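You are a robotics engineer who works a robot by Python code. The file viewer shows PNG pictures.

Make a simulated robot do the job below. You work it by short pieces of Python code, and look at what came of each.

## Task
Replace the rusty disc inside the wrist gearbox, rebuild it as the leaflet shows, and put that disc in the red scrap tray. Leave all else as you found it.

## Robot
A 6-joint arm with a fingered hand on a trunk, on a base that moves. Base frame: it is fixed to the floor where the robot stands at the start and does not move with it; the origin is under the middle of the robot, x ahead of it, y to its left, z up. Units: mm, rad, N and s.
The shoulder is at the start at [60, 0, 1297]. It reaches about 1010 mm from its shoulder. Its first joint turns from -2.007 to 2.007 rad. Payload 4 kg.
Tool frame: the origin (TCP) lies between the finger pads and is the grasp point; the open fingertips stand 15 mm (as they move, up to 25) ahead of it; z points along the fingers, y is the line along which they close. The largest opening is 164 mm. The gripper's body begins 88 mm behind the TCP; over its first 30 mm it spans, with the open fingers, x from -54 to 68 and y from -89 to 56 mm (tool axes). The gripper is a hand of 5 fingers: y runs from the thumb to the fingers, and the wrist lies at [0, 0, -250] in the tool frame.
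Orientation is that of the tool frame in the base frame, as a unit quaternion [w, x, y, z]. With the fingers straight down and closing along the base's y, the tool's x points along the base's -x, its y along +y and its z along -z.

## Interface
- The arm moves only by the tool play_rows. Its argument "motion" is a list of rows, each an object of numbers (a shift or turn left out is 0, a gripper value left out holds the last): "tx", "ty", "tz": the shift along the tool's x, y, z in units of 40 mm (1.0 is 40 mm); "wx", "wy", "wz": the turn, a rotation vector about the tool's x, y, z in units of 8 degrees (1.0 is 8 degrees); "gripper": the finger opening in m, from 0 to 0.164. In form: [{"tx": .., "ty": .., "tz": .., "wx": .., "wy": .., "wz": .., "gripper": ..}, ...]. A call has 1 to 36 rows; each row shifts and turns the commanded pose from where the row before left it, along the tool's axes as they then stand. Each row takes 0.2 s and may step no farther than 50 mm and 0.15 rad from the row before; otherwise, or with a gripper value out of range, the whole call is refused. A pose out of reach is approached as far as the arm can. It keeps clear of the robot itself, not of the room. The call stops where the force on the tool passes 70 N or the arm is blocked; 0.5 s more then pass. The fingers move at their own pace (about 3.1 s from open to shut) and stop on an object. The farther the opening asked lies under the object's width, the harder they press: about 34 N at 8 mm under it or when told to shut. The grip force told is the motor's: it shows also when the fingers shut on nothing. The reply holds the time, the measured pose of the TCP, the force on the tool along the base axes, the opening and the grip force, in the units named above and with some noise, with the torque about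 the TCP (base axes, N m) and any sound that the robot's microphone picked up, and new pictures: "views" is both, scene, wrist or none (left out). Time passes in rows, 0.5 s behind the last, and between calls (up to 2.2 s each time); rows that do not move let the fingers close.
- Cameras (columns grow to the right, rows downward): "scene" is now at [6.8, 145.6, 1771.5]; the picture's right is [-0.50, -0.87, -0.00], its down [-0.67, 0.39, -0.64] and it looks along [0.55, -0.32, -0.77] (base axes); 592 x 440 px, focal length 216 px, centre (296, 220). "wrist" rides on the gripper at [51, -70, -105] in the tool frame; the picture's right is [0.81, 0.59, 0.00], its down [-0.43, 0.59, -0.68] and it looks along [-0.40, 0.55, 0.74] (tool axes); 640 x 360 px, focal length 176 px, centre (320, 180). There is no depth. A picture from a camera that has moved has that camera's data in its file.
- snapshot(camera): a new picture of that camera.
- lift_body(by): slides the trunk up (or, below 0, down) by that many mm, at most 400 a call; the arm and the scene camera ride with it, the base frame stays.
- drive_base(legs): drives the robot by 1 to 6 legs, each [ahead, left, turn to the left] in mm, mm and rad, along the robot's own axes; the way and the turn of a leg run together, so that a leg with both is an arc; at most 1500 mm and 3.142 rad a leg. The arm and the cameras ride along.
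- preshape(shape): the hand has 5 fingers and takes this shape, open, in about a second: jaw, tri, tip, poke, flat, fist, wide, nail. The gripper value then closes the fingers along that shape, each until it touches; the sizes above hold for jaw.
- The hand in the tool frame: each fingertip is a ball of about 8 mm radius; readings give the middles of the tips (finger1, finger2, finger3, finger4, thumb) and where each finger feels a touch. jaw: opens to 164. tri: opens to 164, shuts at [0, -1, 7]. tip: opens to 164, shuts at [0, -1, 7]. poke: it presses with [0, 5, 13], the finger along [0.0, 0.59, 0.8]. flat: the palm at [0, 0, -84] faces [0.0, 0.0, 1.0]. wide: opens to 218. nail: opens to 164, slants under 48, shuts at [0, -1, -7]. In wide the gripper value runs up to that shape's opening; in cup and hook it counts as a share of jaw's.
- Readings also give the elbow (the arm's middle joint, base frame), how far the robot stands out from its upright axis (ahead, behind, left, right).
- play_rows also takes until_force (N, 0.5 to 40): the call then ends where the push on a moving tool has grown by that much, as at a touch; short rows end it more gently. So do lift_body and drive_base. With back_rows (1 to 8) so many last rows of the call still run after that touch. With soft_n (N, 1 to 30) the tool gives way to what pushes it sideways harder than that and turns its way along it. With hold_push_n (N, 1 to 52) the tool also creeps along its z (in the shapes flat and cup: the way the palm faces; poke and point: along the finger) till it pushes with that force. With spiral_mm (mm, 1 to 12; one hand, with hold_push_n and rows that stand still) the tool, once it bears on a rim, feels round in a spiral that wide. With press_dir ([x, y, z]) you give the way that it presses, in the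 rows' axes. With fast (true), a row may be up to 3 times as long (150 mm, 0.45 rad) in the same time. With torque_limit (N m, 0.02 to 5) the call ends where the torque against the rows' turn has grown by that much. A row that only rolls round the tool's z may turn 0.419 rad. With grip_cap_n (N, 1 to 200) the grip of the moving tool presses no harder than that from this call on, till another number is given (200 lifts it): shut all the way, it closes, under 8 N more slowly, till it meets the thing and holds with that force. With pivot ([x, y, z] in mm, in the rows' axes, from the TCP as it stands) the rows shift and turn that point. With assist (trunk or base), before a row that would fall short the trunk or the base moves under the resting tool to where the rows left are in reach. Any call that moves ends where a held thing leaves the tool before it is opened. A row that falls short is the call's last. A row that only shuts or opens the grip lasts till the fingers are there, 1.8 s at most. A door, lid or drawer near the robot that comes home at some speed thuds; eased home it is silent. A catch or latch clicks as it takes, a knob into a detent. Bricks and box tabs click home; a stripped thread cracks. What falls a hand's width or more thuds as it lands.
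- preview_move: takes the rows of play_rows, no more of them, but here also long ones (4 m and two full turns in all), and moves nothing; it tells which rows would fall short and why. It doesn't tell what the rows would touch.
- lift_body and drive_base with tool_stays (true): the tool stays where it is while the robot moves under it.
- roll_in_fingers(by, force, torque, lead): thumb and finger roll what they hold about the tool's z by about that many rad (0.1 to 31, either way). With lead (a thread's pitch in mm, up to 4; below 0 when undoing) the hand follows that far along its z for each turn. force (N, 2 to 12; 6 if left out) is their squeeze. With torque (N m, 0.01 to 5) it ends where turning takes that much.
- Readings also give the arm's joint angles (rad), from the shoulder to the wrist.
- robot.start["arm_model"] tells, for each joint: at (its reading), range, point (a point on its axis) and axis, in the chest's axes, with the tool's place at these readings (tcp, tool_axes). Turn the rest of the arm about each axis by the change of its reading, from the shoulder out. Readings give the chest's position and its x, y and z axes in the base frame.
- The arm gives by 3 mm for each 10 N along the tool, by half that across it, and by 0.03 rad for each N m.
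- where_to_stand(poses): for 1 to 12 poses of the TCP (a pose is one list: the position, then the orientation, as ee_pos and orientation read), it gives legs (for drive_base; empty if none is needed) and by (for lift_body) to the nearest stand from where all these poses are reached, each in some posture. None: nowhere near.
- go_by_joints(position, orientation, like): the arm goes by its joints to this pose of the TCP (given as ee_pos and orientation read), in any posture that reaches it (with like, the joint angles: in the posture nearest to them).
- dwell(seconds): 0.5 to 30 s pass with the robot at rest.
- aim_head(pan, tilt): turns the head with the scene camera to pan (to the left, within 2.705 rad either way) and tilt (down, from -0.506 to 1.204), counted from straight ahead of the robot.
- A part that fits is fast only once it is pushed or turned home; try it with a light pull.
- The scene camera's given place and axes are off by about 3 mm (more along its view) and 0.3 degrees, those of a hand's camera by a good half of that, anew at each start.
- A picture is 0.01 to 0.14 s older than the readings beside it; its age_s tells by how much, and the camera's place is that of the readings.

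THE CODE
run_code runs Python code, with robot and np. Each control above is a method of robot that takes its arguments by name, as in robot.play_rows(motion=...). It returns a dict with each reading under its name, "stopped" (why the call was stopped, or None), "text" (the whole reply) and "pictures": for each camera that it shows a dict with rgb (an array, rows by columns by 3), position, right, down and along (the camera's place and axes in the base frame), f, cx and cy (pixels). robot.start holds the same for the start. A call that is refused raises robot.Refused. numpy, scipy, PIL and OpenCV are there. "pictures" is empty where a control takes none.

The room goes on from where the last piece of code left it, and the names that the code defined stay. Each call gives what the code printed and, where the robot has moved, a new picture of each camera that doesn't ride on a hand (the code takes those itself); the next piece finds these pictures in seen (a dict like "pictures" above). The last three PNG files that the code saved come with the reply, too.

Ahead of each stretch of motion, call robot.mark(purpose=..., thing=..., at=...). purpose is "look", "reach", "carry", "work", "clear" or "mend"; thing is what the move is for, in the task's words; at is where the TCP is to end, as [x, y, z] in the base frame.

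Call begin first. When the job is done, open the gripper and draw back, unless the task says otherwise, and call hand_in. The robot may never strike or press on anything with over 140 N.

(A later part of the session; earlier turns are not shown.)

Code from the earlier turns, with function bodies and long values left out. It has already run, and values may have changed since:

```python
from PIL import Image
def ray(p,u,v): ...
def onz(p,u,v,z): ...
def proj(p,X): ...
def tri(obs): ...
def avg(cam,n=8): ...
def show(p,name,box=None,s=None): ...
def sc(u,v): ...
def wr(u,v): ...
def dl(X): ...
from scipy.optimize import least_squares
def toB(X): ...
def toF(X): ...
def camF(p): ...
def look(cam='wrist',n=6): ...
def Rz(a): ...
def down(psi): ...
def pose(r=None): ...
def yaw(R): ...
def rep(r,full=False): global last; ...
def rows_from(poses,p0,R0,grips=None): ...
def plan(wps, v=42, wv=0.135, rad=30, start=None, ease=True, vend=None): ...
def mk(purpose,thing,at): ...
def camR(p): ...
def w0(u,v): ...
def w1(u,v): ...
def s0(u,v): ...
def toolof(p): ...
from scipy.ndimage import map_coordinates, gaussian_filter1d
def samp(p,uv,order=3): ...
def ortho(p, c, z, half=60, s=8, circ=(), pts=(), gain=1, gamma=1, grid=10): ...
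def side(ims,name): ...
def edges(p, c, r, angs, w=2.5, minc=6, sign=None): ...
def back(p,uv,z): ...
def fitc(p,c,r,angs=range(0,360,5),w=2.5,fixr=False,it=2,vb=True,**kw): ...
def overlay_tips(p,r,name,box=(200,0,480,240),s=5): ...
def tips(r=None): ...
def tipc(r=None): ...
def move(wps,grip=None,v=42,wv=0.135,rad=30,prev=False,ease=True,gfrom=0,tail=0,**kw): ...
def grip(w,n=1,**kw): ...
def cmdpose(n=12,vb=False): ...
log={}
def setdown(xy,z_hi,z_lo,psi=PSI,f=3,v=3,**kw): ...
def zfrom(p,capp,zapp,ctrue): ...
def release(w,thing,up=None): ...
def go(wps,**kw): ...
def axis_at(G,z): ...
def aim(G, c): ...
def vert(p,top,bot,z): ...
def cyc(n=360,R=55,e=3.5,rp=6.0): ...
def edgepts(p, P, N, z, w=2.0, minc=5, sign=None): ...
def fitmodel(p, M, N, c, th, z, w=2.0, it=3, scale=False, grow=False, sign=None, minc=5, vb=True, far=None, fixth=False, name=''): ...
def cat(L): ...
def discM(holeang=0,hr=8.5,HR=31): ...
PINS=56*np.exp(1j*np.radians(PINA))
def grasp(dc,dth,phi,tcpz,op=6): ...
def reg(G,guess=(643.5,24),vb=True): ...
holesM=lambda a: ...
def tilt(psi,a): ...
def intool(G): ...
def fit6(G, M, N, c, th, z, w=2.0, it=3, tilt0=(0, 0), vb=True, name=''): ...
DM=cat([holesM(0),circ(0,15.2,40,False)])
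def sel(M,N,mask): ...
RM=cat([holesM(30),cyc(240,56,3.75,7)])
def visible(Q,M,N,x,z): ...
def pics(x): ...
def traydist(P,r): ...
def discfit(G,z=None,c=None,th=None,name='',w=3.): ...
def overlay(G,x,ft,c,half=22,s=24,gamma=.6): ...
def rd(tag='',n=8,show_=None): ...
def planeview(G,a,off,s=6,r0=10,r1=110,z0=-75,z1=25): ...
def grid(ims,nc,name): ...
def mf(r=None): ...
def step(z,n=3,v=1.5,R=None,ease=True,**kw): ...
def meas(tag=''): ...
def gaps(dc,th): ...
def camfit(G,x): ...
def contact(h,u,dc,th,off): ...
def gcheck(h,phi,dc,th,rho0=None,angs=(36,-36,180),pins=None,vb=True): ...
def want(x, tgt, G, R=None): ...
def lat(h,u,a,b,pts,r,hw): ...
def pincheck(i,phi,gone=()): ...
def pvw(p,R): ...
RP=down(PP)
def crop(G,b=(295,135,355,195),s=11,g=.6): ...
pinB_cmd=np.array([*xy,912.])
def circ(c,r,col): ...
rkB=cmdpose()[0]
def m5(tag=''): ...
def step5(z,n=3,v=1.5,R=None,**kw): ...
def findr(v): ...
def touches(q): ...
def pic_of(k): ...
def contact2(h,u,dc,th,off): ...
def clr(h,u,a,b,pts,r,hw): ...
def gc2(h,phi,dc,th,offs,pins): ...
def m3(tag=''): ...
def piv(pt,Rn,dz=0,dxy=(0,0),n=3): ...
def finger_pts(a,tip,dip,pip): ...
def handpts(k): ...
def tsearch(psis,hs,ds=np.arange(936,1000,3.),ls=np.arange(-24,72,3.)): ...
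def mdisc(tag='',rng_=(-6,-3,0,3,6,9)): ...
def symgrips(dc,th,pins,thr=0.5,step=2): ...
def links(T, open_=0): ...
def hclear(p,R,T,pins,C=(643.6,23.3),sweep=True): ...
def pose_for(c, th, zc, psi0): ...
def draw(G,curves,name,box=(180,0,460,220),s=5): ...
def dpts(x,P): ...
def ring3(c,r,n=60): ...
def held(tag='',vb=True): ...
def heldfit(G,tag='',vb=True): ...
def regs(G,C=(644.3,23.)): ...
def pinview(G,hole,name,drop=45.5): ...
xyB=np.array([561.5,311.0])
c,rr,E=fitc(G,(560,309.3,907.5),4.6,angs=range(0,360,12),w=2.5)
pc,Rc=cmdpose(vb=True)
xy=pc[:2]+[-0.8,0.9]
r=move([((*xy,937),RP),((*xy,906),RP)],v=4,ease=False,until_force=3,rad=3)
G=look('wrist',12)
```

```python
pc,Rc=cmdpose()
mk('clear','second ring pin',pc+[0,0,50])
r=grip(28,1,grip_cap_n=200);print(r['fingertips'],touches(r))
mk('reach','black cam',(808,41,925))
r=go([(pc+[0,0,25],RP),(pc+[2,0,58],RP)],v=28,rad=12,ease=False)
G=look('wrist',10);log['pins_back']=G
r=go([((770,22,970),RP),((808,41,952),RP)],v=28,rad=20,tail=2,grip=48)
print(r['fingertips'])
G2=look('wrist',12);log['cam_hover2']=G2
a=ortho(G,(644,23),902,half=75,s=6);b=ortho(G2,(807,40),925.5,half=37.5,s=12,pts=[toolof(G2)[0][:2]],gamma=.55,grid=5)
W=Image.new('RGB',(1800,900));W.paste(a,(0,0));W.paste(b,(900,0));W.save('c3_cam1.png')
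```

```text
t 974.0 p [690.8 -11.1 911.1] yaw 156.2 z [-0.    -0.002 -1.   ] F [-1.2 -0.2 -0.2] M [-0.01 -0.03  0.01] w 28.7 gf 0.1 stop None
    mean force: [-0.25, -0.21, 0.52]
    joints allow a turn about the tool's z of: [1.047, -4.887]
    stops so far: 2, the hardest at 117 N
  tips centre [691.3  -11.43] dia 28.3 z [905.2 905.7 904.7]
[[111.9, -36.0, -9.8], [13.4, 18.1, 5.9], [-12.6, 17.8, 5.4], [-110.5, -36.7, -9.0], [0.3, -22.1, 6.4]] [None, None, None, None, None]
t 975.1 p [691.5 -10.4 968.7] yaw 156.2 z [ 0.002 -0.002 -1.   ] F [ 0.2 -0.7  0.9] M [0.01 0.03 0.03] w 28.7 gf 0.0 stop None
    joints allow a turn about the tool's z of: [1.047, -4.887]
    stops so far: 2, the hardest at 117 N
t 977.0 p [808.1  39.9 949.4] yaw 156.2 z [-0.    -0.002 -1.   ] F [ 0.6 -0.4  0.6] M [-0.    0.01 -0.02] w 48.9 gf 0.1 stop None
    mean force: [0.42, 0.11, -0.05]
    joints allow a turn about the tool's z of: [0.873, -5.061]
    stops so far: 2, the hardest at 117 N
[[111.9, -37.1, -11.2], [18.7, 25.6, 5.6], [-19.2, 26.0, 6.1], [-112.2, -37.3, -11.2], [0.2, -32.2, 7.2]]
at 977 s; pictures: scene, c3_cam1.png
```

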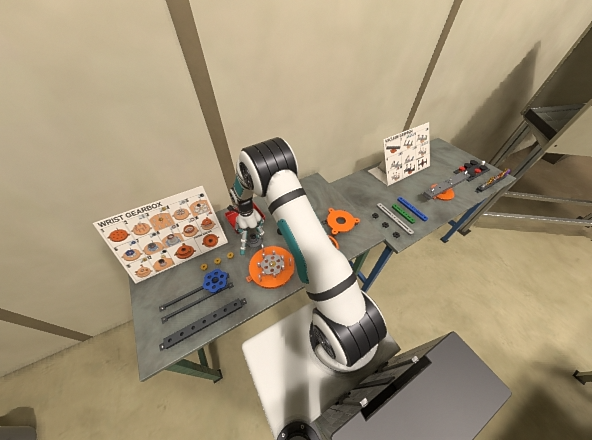

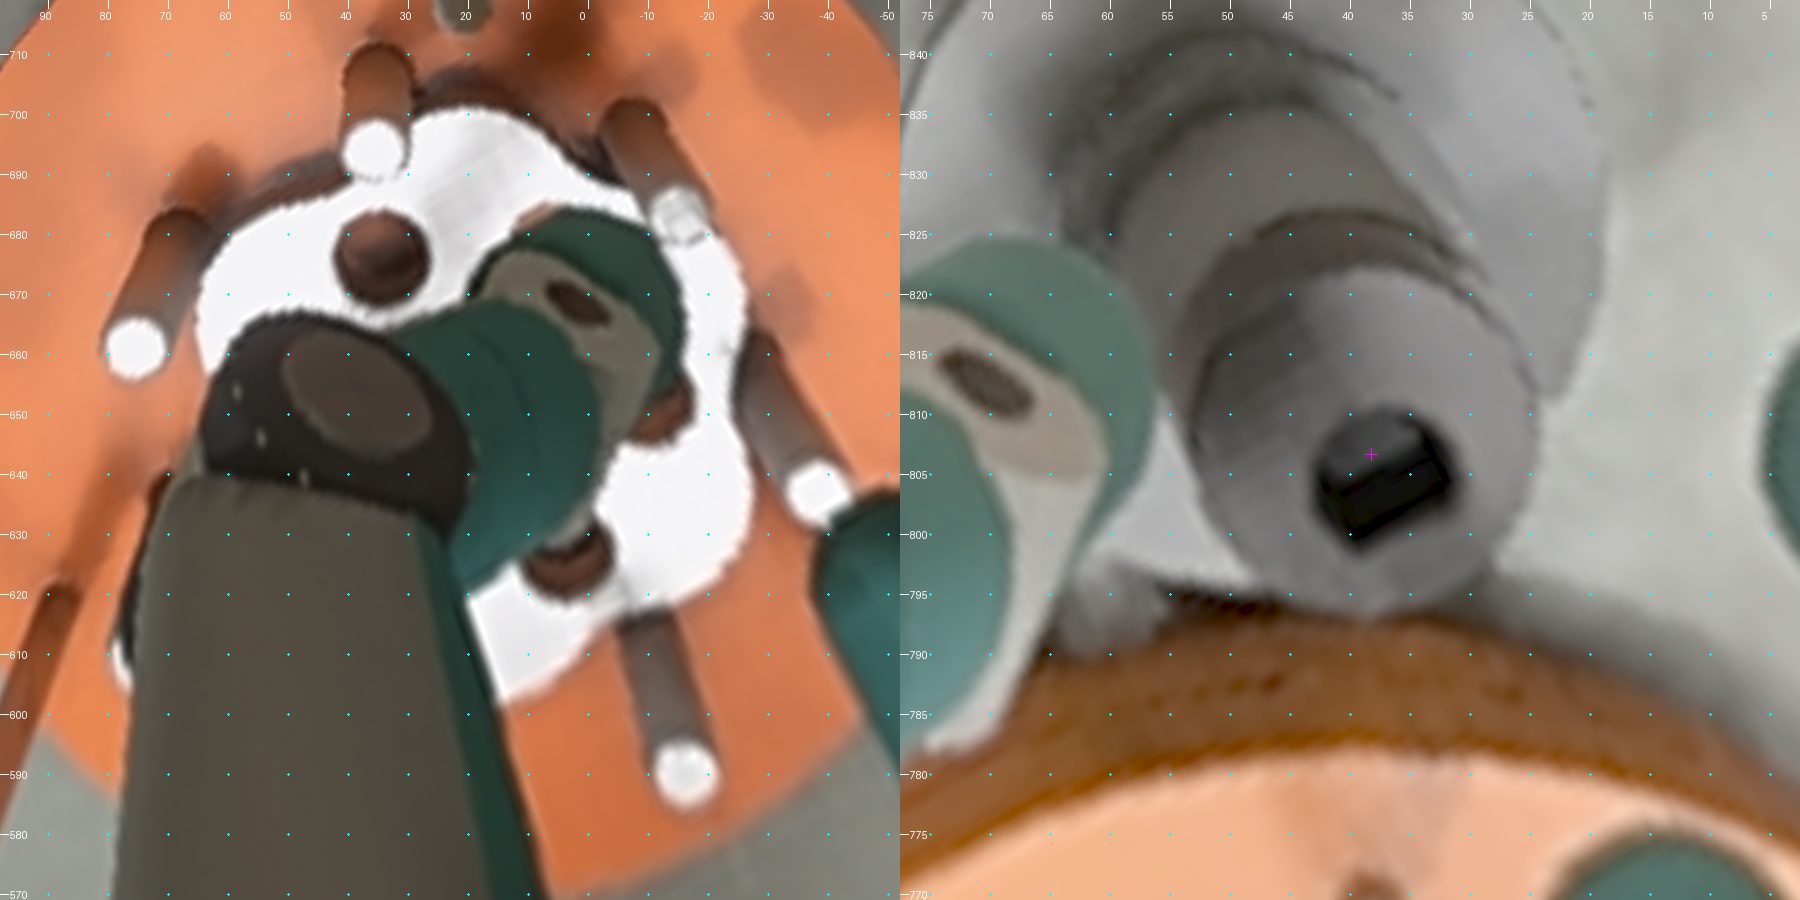

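```python
cc,rc,E=fitc(G2,(807.9,38.6,925.5),14.3,w=1.5)
def dshape(r,f,n=48):
    a0=np.arccos(f/r);a=np.linspace(a0+.15,2*np.pi-a0-.15,n);M=r*np.exp(1j*a);N=np.exp(1j*a)
    y=np.linspace(-1,1,16)*np.sqrt(r*r-f*f)*.8
    return np.r_[M,f+1j*y],np.r_[N,np.ones(16)]
def dfit(G,c,th,z,r,f,w=1.2):
    x=np.array([c[0],c[1],np.radians(th),r,f],float)
    for it in range(3):
        M,N=dshape(x[3],x[4]);e=np.exp(1j*x[2]);t=np.linspace(-w,w,31)
        Q=(x[0]+1j*x[1])+(M[:,None]+N[:,None]*t)*e
        col=samp(G,proj(G,np.stack([Q.real,Q.imag,np.full(Q.shape,z)],-1)))
        m=np.linalg.norm(gaussian_filter1d(col,1.5,axis=1,order=1,mode='nearest'),axis=-1);k=m.argmax(1);ok=(k>0)&(k<30)
        E=Q[np.arange(len(M)),k];isf=np.arange(len(M))>=48
        def res(x):
            q=(E-(x[0]+1j*x[1]))*np.exp(-1j*x[2]);return np.where(isf,q.real-x[4],abs(q)-x[3])[ok]
        o=least_squares(res,x,loss='cauchy',f_scale=.2);x=o.x
    print('D c',x[:2].round(2),'flat faces %.1f'%(np.degrees(x[2])%360),'r %.2f f %.2f'%(x[3],x[4]),'inl',(abs(o.fun)<.3).sum(),'/',ok.sum());return x
xd=dfit(G2,(804.7,37),209,925.5,6.0,4.0)
print('hole offset',(xd[:2]-cc[:2]).round(2),np.degrees(np.arctan2(*(xd[:2]-cc[:2])[::-1]))%360)
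Gs=log['pinA_hover']
cs_,_,_=fitc(Gs,(642.5,19.3,892),14.3,w=2)
xs=dfit(Gs,(642.5,23.2),270,902,5.0,3.2)
xs=dfit(Gs,xs[:2],np.degrees(xs[2]),902,xs[3],xs[4])
print('brass offset',(cs_[:2]-xs[:2]).round(2))
def dcurve(x,z): M,_=dshape(x[3],x[4]);Q=(x[0]+1j*x[1])+M*np.exp(1j*x[2]);return [(q.real,q.imag,.05) for q in Q]
a=ortho(Gs,(643,22),902,half=20,s=20,circ=dcurve(xs,902),grid=5);b=ortho(G2,(807,39),925.5,half=20,s=20,circ=dcurve(xd,0)+[(cc[0],cc[1],rc)],gamma=.55,grid=5)
W=Image.new('RGB',(1600,800));W.paste(a,(0,0));W.paste(b,(800,0));W.save('c3_cam2.png')
xy=aim(G2,cc)
```

```text
circle [807.62  38.89 925.5 ] r 14.43 n 72 med res 0.22 inl 53
D c [804.12  36.92] flat faces 205.5 r 6.48 f 4.39 inl 60 / 64
hole offset [-3.49 -1.97] 209.4086463440249
circle [642.17  19.39 892.  ] r 15.75 n 72 med res 0.06 inl 71
D c [642.47  24.01] flat faces 271.3 r 4.75 f 2.78 inl 56 / 64
D c [642.48  24.01] flat faces 271.2 r 4.74 f 2.77 inl 56 / 64
brass offset [-0.3  -4.62]
  off [1.02 0.68] aim [809.43  41.52] camz-cmdz -4.6
at 977 s; pictures: scene, c3_cam2.png
```

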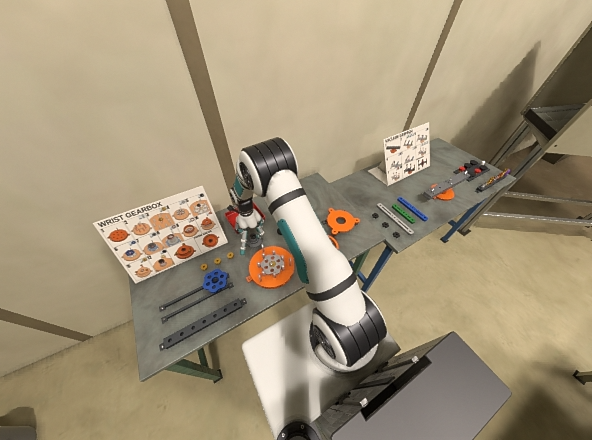

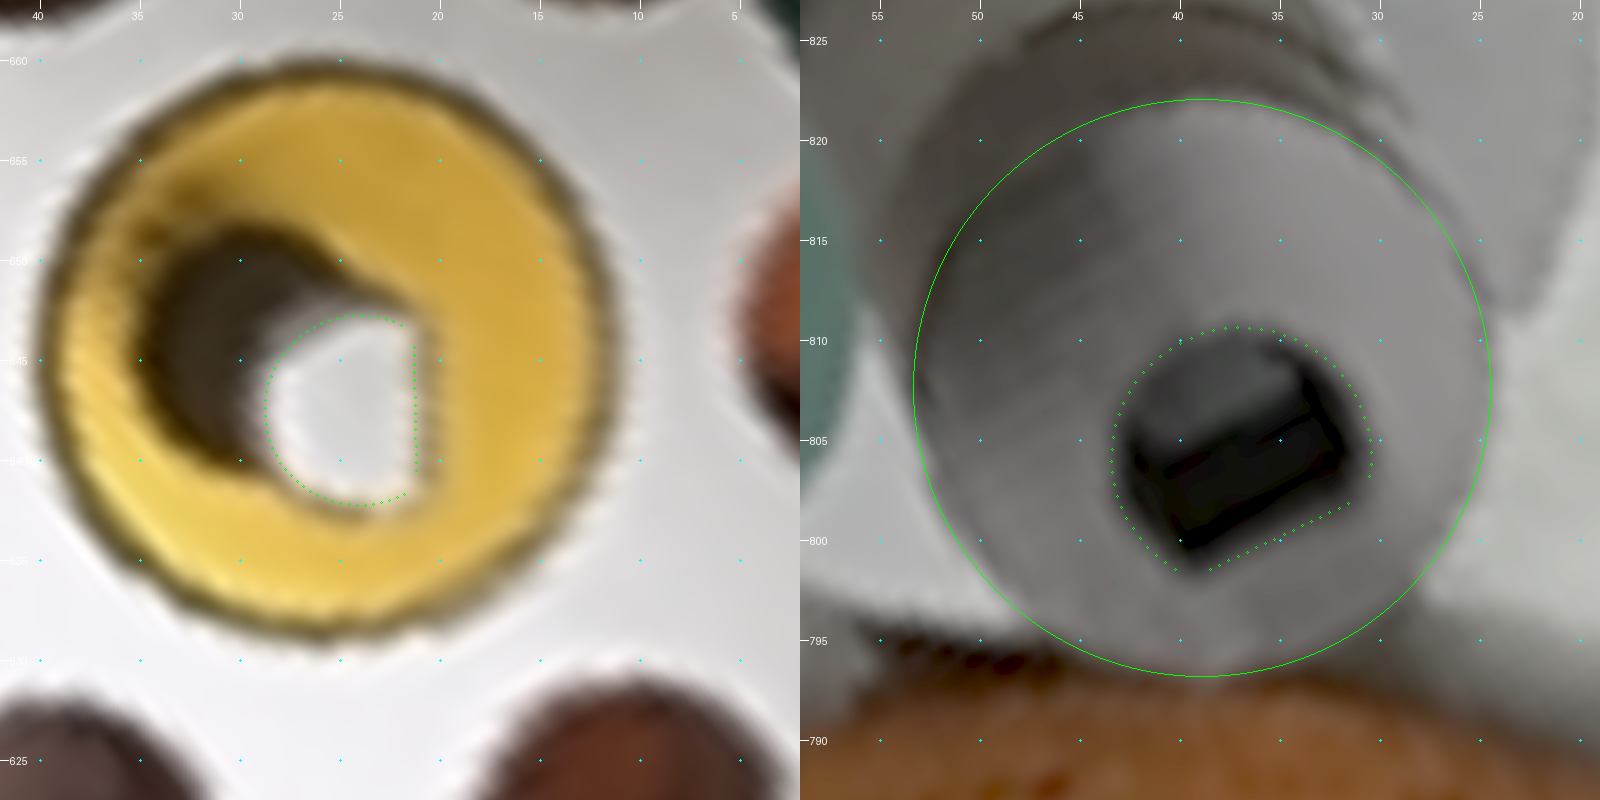

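```python
xy=xy+[0.8,0.5]
r=move([((*xy,932),RP)],v=10,tail=1)
G3=look('wrist',12)
for z in (923,925.5,928,930):
    c1,r1,_=fitc(G2,(*onz(G2,*proj(G2,cc),z)[:2],z),14.3,w=1.5,vb=False);c2,r2,_=fitc(G3,(*c1[:2],z),14.3,w=2.5,vb=False);print(z,c1.round(2),round(r1,2),c2.round(2),round(r2,2))
print(toolof(G3)[0],r['fingertips'])
ortho(G3,(807,39),925.5,half=40,s=10,gamma=.55,grid=5,pts=[toolof(G3)[0][:2]]).save('c3_cam3.png')
```

```text
t 977.9 p [808.9  41.8 929.4] yaw 156.2 z [-0.    -0.002 -1.   ] F [-0.5  0.2 -0.3] M [ 0.01 -0.03 -0.04] w 48.9 gf 0.0 stop None
    joints allow a turn about the tool's z of: [0.873, -5.061]
    stops so far: 2, the hardest at 117 N
923 [806.18  38.05 923.  ] 14.71 [805.23  37.3  923.  ] 15.25
925.5 [807.62  38.89 925.5 ] 14.43 [806.96  38.33 925.5 ] 14.91
928 [809.06  39.74 928.  ] 14.15 [808.68  39.36 928.  ] 14.57
930 [810.21  40.42 930.  ] 13.92 [810.04  40.16 930.  ] 14.27
[807.55143887  39.7499257  929.3883137 ] [[111.9, -37.1, -11.2], [18.7, 25.6, 5.6], [-19.2, 26.0, 6.1], [-112.2, -37.3, -11.2], [0.2, -32.2, 7.2]]
at 978 s; pictures: scene, c3_cam3.png
```

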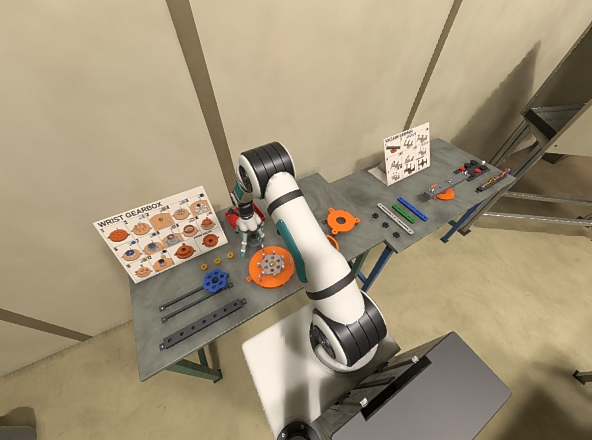

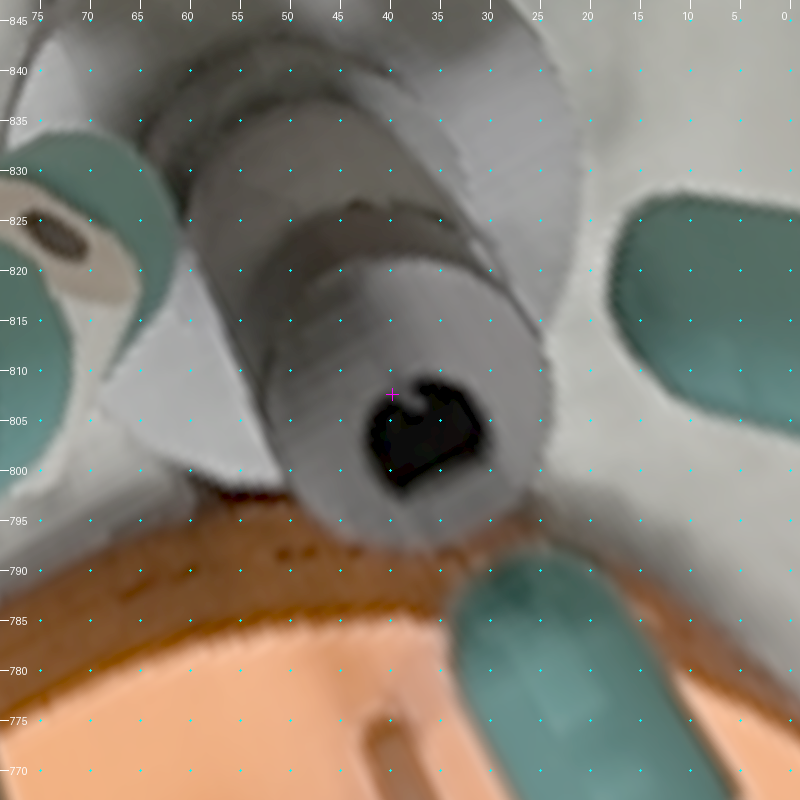

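```python
pc,Rc=cmdpose();xy=pc[:2]+[0.8,-0.5]
r=move([((*xy,931.5),RP)],v=3,ease=False)
r=grip(10,3,grip_cap_n=7);print(r['fingertips'],touches(r))
r=move([((*xy,946),RP)],v=6,ease=False)
print(r['fingertips'],touches(r))
if not r['stopped'] and r['finger_force']>3 and 22<r['grip_width']<33:
    RC=down(-204+64);mk('carry','black cam',(644,28.3,906))
    r=move([((*xy,966),down(-198)),((660,29,968),down(-146)),((644.2,28.3,950),RC),((644.2,28.3,925),RC)],v=26,rad=15,tail=1)
    print(r['fingertips'],touches(r))
G=look('wrist',12);log['cam_over']=G
show(G,'c3_cam4.png',box=(250,90,400,230),s=8)
```

```text
t 978.6 p [810.   42.8 929.8] yaw 156.2 z [-0.    -0.002 -1.   ] F [ 0.6 -0.2  0. ] M [ 0.01 -0.01 -0.02] w 48.9 gf 0.0 stop None
    joints allow a turn about the tool's z of: [0.873, -5.061]
    stops so far: 2, the hardest at 117 N
t 980.5 p [810.   42.7 929.8] yaw 156.2 z [-0.    -0.002 -1.   ] F [ 0.   0.  -0.1] M [-0.01 -0.   -0.02] w 27.3 gf 7.1 stop None
    mean force: [-0.08, -0.06, 0.18]
    touch: [-, [8.5, 12.4, 6.2], [-9.7, 13.0, 6.7], -, [-0.9, -13.6, 6.3]]
    joints allow a turn about the tool's z of: [0.873, -5.061]
    stops so far: 2, the hardest at 117 N
  tips centre [808.03  42.39] dia 26.3 z [923.7 923.7 924.7]
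[[95.7, -31.4, 0.7], [12.1, 17.1, 6.1], [-13.4, 18.7, 6.1], [-99.5, -31.9, 0.6], [0.6, -19.9, 5.1]] [None, [8.5, 12.4, 6.2], [-9.7, 13.0, 6.7], None, [-0.9, -13.6, 6.3]]
t 981.7 p [812.8  40.7 944.9] yaw 156.2 z [-0.    -0.002 -1.   ] F [ 0.3  0.9 -0.5] M [-0.03  0.01  0.  ] w 27.3 gf 6.5 stop None
    touch: [-, [7.7, 12.2, 5.8], [-9.5, 12.8, 6.1], -, [-1.1, -13.8, 5.1]]
    joints allow a turn about the tool's z of: [0.873, -5.061]
    stops so far: 2, the hardest at 117 N
[[88.3, -28.8, 5.1], [12.1, 17.1, 6.1], [-13.4, 18.7, 6.1], [-91.1, -29.1, 5.3], [0.6, -19.9, 5.1]] [None, [7.7, 12.2, 5.8], [-9.5, 12.8, 6.1], None, [-1.1, -13.8, 5.1]]
t 984.5 p [644.5  27.4 924.5] yaw -140.0 z [-0.007  0.    -1.   ] F [-0.4 -0.5  0.7] M [ 0.01 -0.01 -0.01] w 28.4 gf 7.2 stop None
    touch: [-, [7.4, 12.3, 5.5], [-9.6, 12.7, 6.2], -, [-1.2, -13.5, 5.4]]
    joints allow a turn about the tool's z of: [2.094, -3.84]
    stops so far: 2, the hardest at 117 N
[[88.3, -28.8, 5.1], [12.1, 17.1, 6.1], [-13.4, 18.7, 6.1], [-89.2, -28.5, 4.9], [0.6, -19.9, 5.1]] [None, [7.4, 12.3, 5.5], [-9.6, 12.7, 6.2], None, [-1.2, -13.5, 5.4]]
at 985 s; pictures: scene, c3_cam4.png
```

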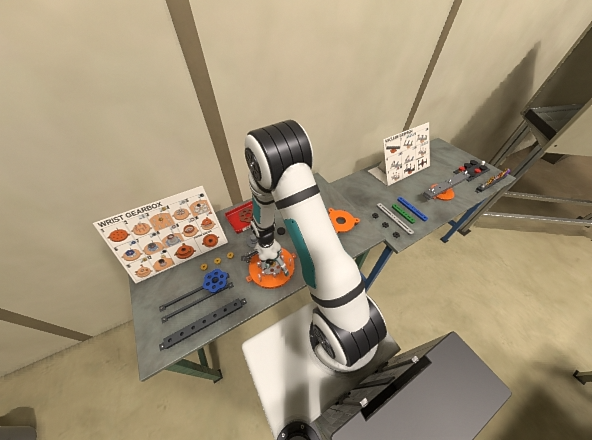

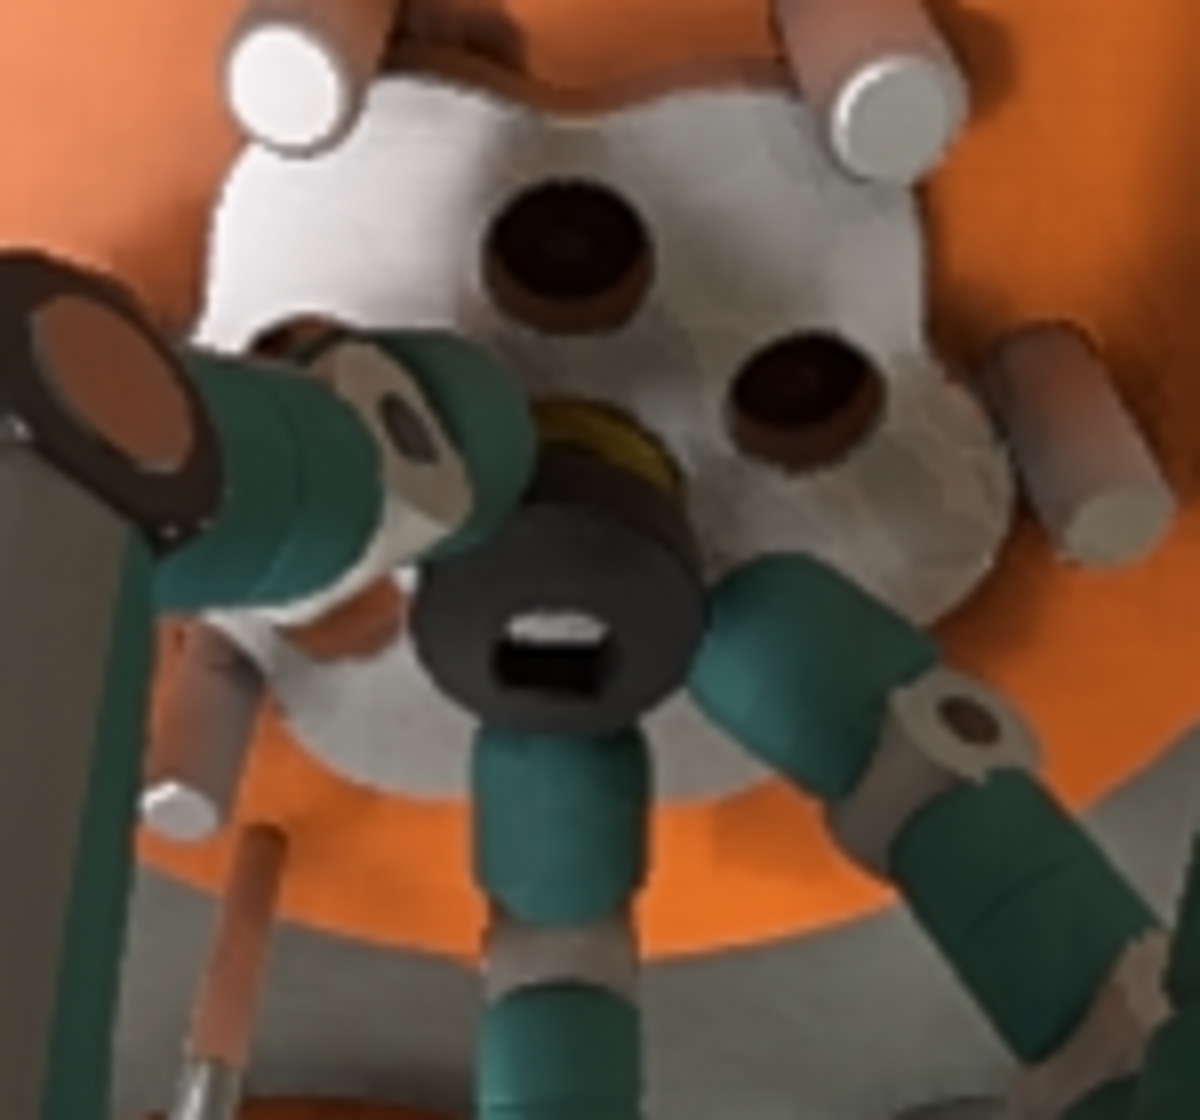

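```python
def camcheck(G,name):
    p,R=toolof(G);cg=reg(G)
    for dz in (0.,1.,2.,3.,4.):
        c,rr,_=fitc(G,(*(p+R@[-0.9,0.4,dz])[:2],p[2]-dz),14.3,w=2.5,vb=False);print(dz,'in tool',(R.T@(c-p)).round(2),'r %.2f'%rr)
    return p,R,cg
p,R,cg=camcheck(G,'')
c,rr,_=fitc(G,(*(p+R@[-0.9,0.4,2])[:2],p[2]-2),14.3,w=2.5)
xd=dfit(G,c[:2]+[0,-4],270,c[2],6.4,4.3)
xl=fit6(G,*RM,(cg[0],cg[1]-3.9),2,891.5,w=2)
ortho(G,c[:2],c[2],half=25,s=16,circ=dcurve(xd,0)+[(c[0],c[1],rr)],pts=[cg[:2]],gamma=.55,grid=5).save('c3_cam5.png')
```

```text
pins c [645.49  24.09] th -0.25 s 1.0000 g 0.36 n 74 inl 48 med 0.31 z 913.5 
0.0 in tool [ 0.26 -1.07  0.01] r 14.38
1.0 in tool [-0.18 -0.44  1.  ] r 14.54
2.0 in tool [-0.66  0.22  2.  ] r 14.67
3.0 in tool [-1.14  0.87  3.  ] r 14.81
4.0 in tool [-1.62  1.52  3.99] r 14.94
circle [645.18  26.3  921.46] r 14.67 n 72 med res 0.30 inl 47
D c [644.99  21.99] flat faces 268.7 r 6.23 f 3.83 inl 38 / 64
 c [645.63  19.53 891.44] th 2.37 tilt [-0.37 -0.07] n 322 inl 175
at 985 s; pictures: c3_cam5.png
```

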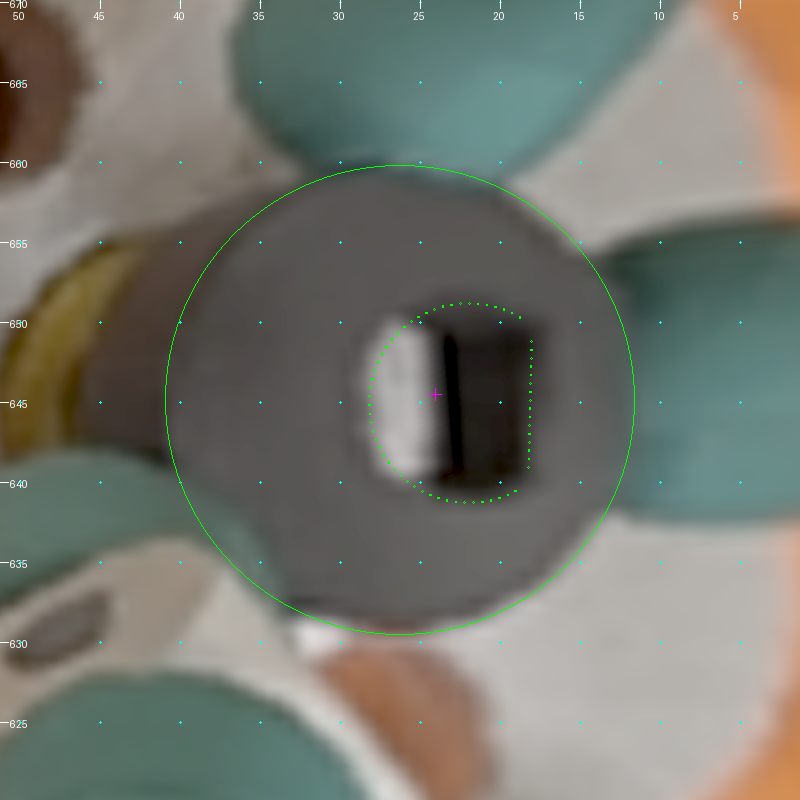

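```python
pc,Rc=cmdpose(vb=True);xy=pc[:2]+[0.3,1.3]
r=move([((*xy,920),RC),((*xy,902),RC)],v=2.5,ease=False,until_force=2.5,rad=1)
print(r['fingertips'],touches(r))
G=look('wrist',12);p,R,cg=camcheck(G,'');print(p)
show(G,'c3_cam6.png',box=(250,90,400,230),s=8)
```

```text
cmd [643.94  28.09 925.16] yaw -140.0 [ 0.0012  0.0017 -1.    ] meas-cmd [ 0.6 -0.7 -0.7]
t 986.9 p [644.6  29.  907.1] yaw -140.1 z [ 0.005  0.003 -1.   ] F [ 2.1  1.2 -0.7] M [-0.02 -0.05 -0.02] w 27.9 gf 7.0 stop stopped in row 9: the force on the tool changed by as much as was asked; the commanded pose now lies on the row's line, as far along as the tool got
    touch: [-, [8.9, 13.2, 6.4], [-10.0, 12.9, 6.3], -, [-0.9, -14.0, 6.1]]
    joints allow a turn about the tool's z of: [2.094, -3.84]
    stops so far: 2, the hardest at 117 N
    stopped in row 9: the force on the tool changed by as much as was asked; the commanded pose now lies on the row's line, as far along as the tool got
[[88.3, -28.8, 5.1], [12.1, 17.1, 6.1], [-13.4, 18.7, 6.1], [-89.2, -28.5, 4.9], [0.6, -19.9, 5.1]] [None, [8.9, 13.2, 6.4], [-10.0, 12.9, 6.3], None, [-0.9, -14.0, 6.1]]
pins c [644.62  23.28] th 0.04 s 1.0000 g 0.09 n 77 inl 45 med 0.37 z 913.5 
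0.0 in tool [ 0.43 -0.79  0.  ] r 14.10
1.0 in tool [-0.04 -0.13  1.  ] r 14.23
2.0 in tool [-0.52  0.53  2.  ] r 14.37
3.0 in tool [-1.    1.19  2.99] r 14.50
4.0 in tool [-1.02  1.41  3.99] r 14.91
[643.82873656  27.66562686 906.64488696]
at 987 s; pictures: scene, c3_cam6.png
```

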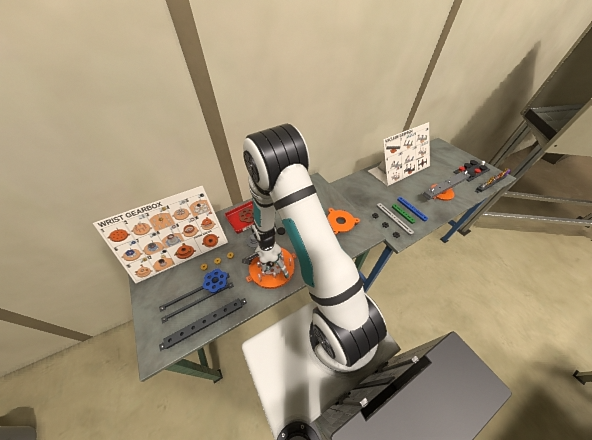

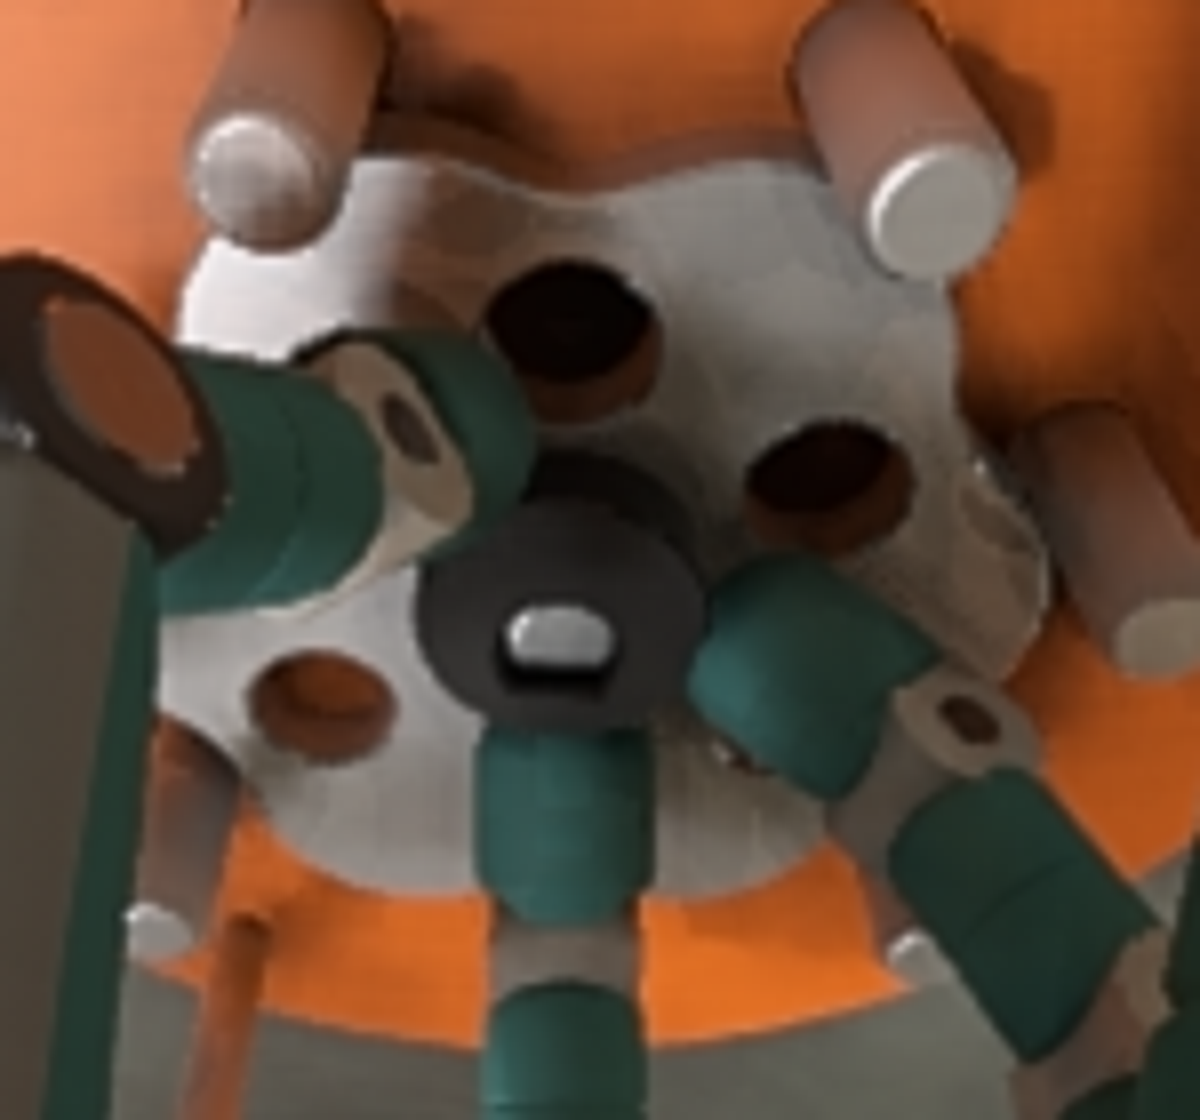

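```python
pc,Rc=cmdpose()
mk('clear','black cam',pc+[0,0,60])
r=grip(42,1,grip_cap_n=200);print(r['fingertips'],touches(r))
G=look('wrist',12);p,R=toolof(G);cg=reg(G)
for z in (900,901.5,903,905):
    c,rr,_=fitc(G,(cg[0],cg[1]+4+(z-901.5)*.8,z),14.3,w=2.5,vb=False);print(z,(c[:2]-cg[:2]).round(2),'%.2f'%rr)
show(G,'c3_cam7.png',box=(250,90,400,230),s=6)
Gb_=log['blue_fell'];print(type(Gb_),toolof(Gb_)[0] if isinstance(Gb_,dict) else '')
Gb_=Gb_ if isinstance(Gb_,dict) else [a for a in Gb_ if isinstance(a,dict) and 'rgb' in a][0]
ortho(Gb_,(701,265),872,half=110,s=4,gamma=.7).save('c3_b0.png')
ortho(log['rackA2'],(701,265),872,half=110,s=4,gamma=.7).save('c3_b0b.png')
```

```text
t 988.4 p [644.9  28.9 907.3] yaw -140.1 z [ 0.005  0.003 -1.   ] F [0.1 0.4 0.7] M [-0.03 -0.01  0.02] w 44.0 gf 0.0 stop None
    mean force: [0.35, 0.04, 0.49]
    joints allow a turn about the tool's z of: [2.094, -3.84]
    stops so far: 2, the hardest at 117 N
  tips centre [644.35  28.32] dia 42.6 z [901.2 900.7 901.2]
[[105.9, -34.1, -5.0], [17.0, 23.3, 6.2], [-17.0, 24.5, 6.5], [-112.3, -35.6, -9.8], [0.0, -29.2, 6.1]] [None, None, None, None, None]
pins c [644.5   23.58] th 0.17 s 1.0000 g 0.37 n 82 inl 50 med 0.36 z 913.5 
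900 [-0.47  2.54] 15.08
901.5 [-0.56  3.71] 14.88
903 [-0.64  4.87] 14.68
905 [-0.76  6.42] 14.41
<class 'dict'> [673.64125677 275.58189329 966.40901751]
at 988 s; pictures: scene, c3_cam7.png, c3_b0.png, c3_b0b.png
```

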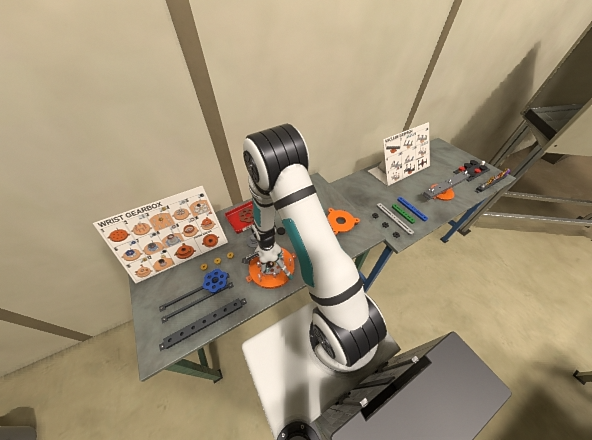

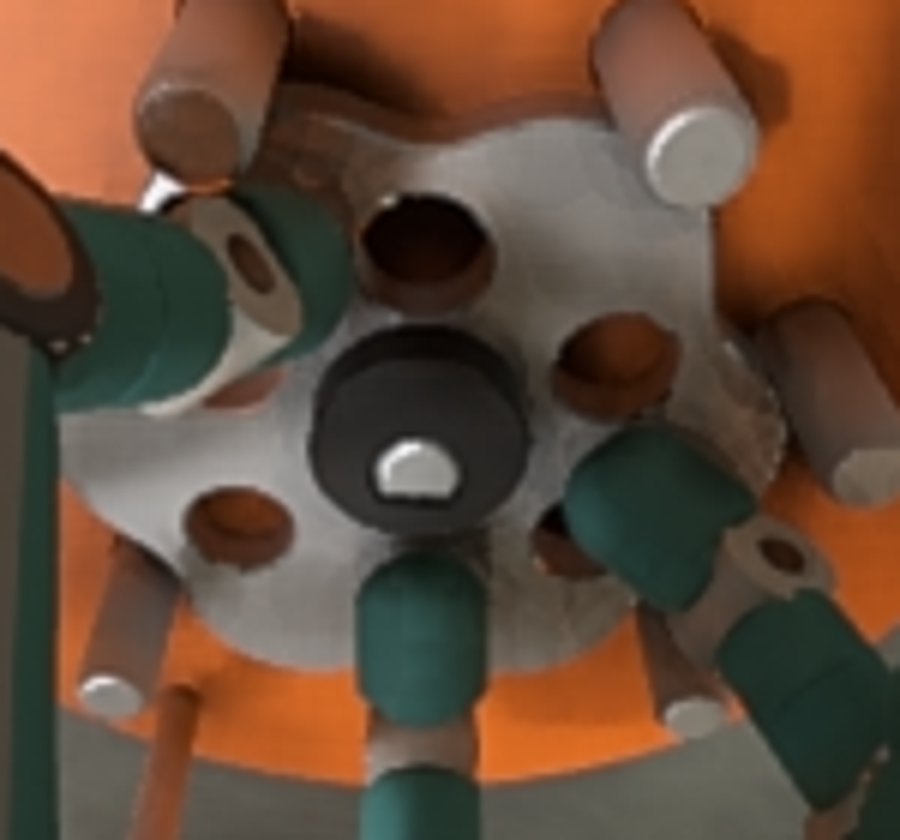

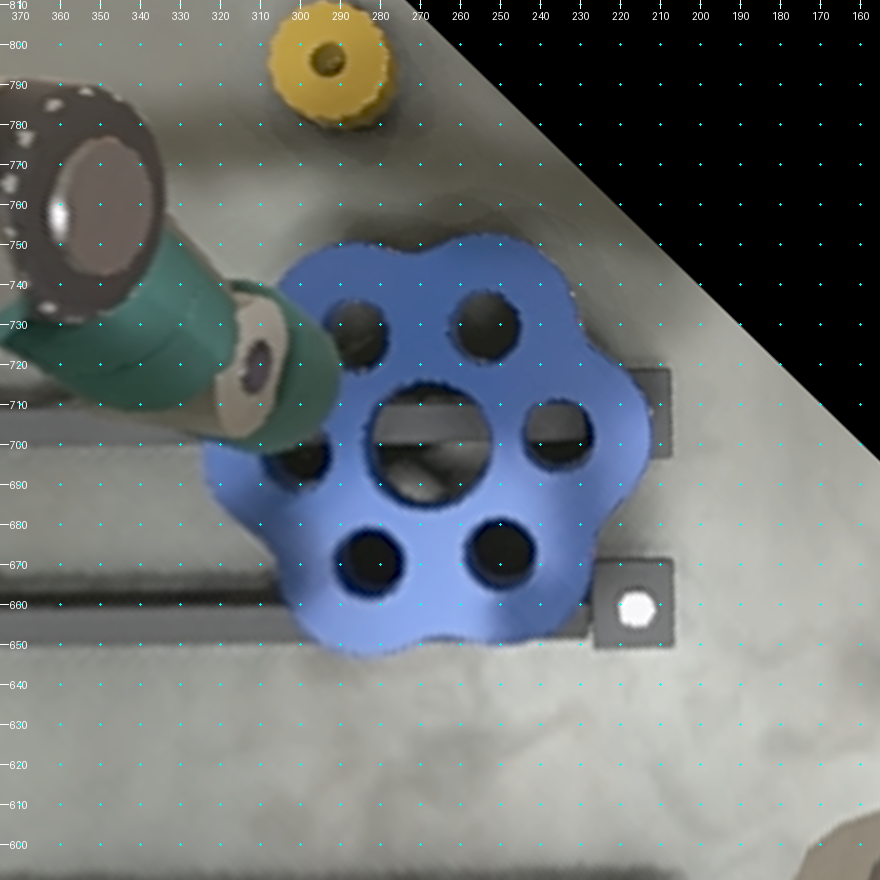

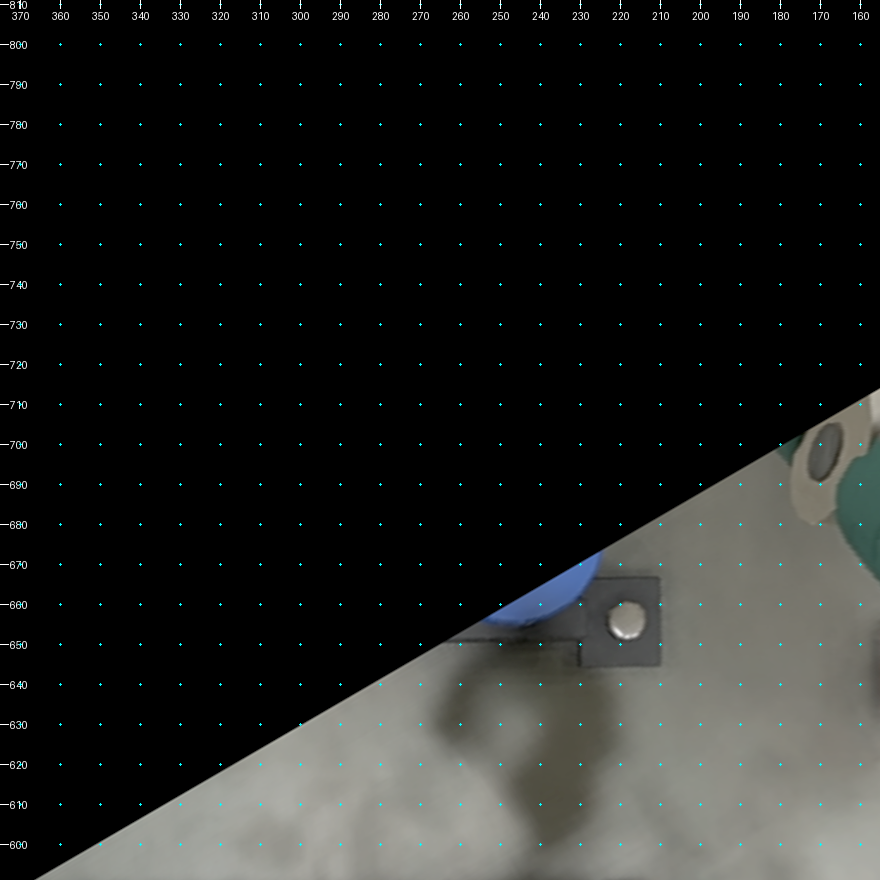

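```python
o2=symgrips(3.7j,32.3,PINS,thr=-0.5,step=1)
pc,Rc=cmdpose();PB=-147.
mk('reach','blue disc',(703.5,262,882))
r=go([(pc+[0,0,25],Rc),(pc+[2,4,58],Rc)],v=28,rad=12,ease=False)
G=look('wrist',10);log['cam_in']=G
r=go([((690,200,966),down(PB+1)),((703.5,262,945),down(PB)),((703.5,262,912),down(PB))],v=32,rad=25,tail=2,grip=110)
print(r['fingertips'])
G=look('wrist',12);log['blue_hover2']=G
print(len(DM[0]))
xb=fit6(G,*DM,(701.5,265),34,882,w=3);xb=fit6(G,*DM,xb[:2],np.degrees(xb[3]),xb[2],w=1.5,tilt0=xb[4:])
ortho(G,(701,265),872,half=100,s=5,gamma=.7,pts=[t[:2]+toolof(G)[0][:2]-pose()[0][:2] for t in tips()]).save('c3_b1.png');print(toolof(G)[0])
```

```text
60 (1.7+3.2j) pin [8.3 1.4 3.4] stud [22.5 26.1 -0.2] idle [20.8 17.8] ang [-1. -3. 14.] sh [0.24 0.28 0.49]
61 (1.6+3.1j) pin [7.3 2.2 4.4] stud [21.2 27.3 -0.3] idle [20.7 17.8] ang [ 1. -3. 10.] sh [0.24 0.27 0.49]
62 (1.7+3.5j) pin [6.6 3.4 5.4] stud [20.1 28.8  0.1] idle [20.6 17.6] ang [ 1. -1.  3.] sh [0.25 0.26 0.49]
63 (1.8+3.4j) pin [5.8 4.2 6.5] stud [19.  29.9  0.1] idle [20.4 17.7] ang [ 2. -1. -6.] sh [0.26 0.25 0.49]
64 (1.7+3j) pin [4.6 4.8 7.6] stud [17.4 30.9 -0.5] idle [20.4 17.8] ang [  3.  -1. -12.] sh [0.27 0.24 0.49]
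114 (-1.7+1.1j) pin [6.1 1.1 8.1] stud [25.  39.8 54.9] idle [16.6 -0.3] ang [ -2. -11.  20.] sh [0.22 0.31 0.47]
115 (-1.9+1.5j) pin [5.5 2.3 9.1] stud [25.9 38.5 55.9] idle [15.5  1.6] ang [ -2. -10.  20.] sh [0.22 0.31 0.47]
116 (-1.8+1.8j) pin [4.9 3.2 9.2] stud [26.8 37.5 57.1] idle [14.2  3.4] ang [-1. -9. 21.] sh [0.22 0.3  0.47]
117 (-1.9+2.1j) pin [4.2 4.2 8.2] stud [27.8 36.3 58. ] idle [13.   5.2] ang [-1. -9. 21.] sh [0.22 0.3  0.48]
118 (-1.8+2.4j) pin [3.6 5.2 7. ] stud [28.6 35.3 59.2] idle [11.7  7. ] ang [-2. -7. 22.] sh [0.22 0.3  0.48]
119 (-1.9+2.7j) pin [2.9 6.2 6. ] stud [29.6 34.1 58.6] idle [10.4  8.7] ang [-1. -4. 20.] sh [0.23 0.29 0.48]
120 (-2+3j) pin [2.3 7.3 4.8] stud [30.4 32.9 57.6] idle [ 9.2 10.5] ang [ 0. -5. 16.] sh [0.23 0.28 0.49]
121 (-1.9+3j) pin [1.3 8.1 3.8] stud [31.6 31.9 56.7] idle [ 7.6 11.9] ang [ 2. -4.  9.] sh [0.24 0.27 0.49]
122 (-2.1+3.3j) pin [0.6 9.2 2.8] stud [32.5 30.5 55.8] idle [ 6.4 13.7] ang [ 3. -3.  4.] sh [0.25 0.26 0.49]
123 (-2+3.3j) pin [-0.2 10.   1.7] stud [33.5 29.5 54.8] idle [ 4.9 15.1] ang [ 3. -2. -4.] sh [0.26 0.25 0.49]
168 (-0.5-2.2j) pin [1.7 0.  8.3] stud [37.1  2.9  1.9] idle [19.7 22.2] ang [ -5. -18.  12.] sh [0.21 0.34 0.45]
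169 (-0.7-1.9j) pin [1.1 0.9 7.1] stud [36.2  4.2  0.2] idle [19.5 22.4] ang [ -6. -17.  13.] sh [0.21 0.33 0.45]
t 989.5 p [646.2  33.7 965.2] yaw -140.1 z [ 0.005  0.003 -1.   ] F [-0.1  0.2  0.4] M [-0.    0.01 -0.01] w 44.0 gf 0.1 stop None
    joints allow a turn about the tool's z of: [2.094, -3.84]
    stops so far: 2, the hardest at 117 N
t 992.2 p [702.4 260.7 910.6] yaw -147.0 z [ 0.001 -0.002 -1.   ] F [-0.2  0.2 -0.3] M [-0.04  0.03  0.03] w 108.0 gf 0.1 stop None
    mean force: [-0.22, 0.09, -0.04]
    joints allow a turn about the tool's z of: [1.396, -4.363]
    stops so far: 2, the hardest at 117 N
[[110.4, -35.9, -8.7], [37.8, 51.5, 6.2], [-36.5, 50.0, 6.5], [-109.7, -35.2, -7.9], [0.1, -62.6, 6.3]]
184
 c [701.38 267.91 885.53] th 33.98 tilt [-0.03 -0.36] n 184 inl 128
 c [701.38 267.91 885.52] th 33.98 tilt [-0.03 -0.36] n 184 inl 128
[701.73880161 260.81625299 910.32253704]
at 992 s; pictures: scene, c3_b1.png
```

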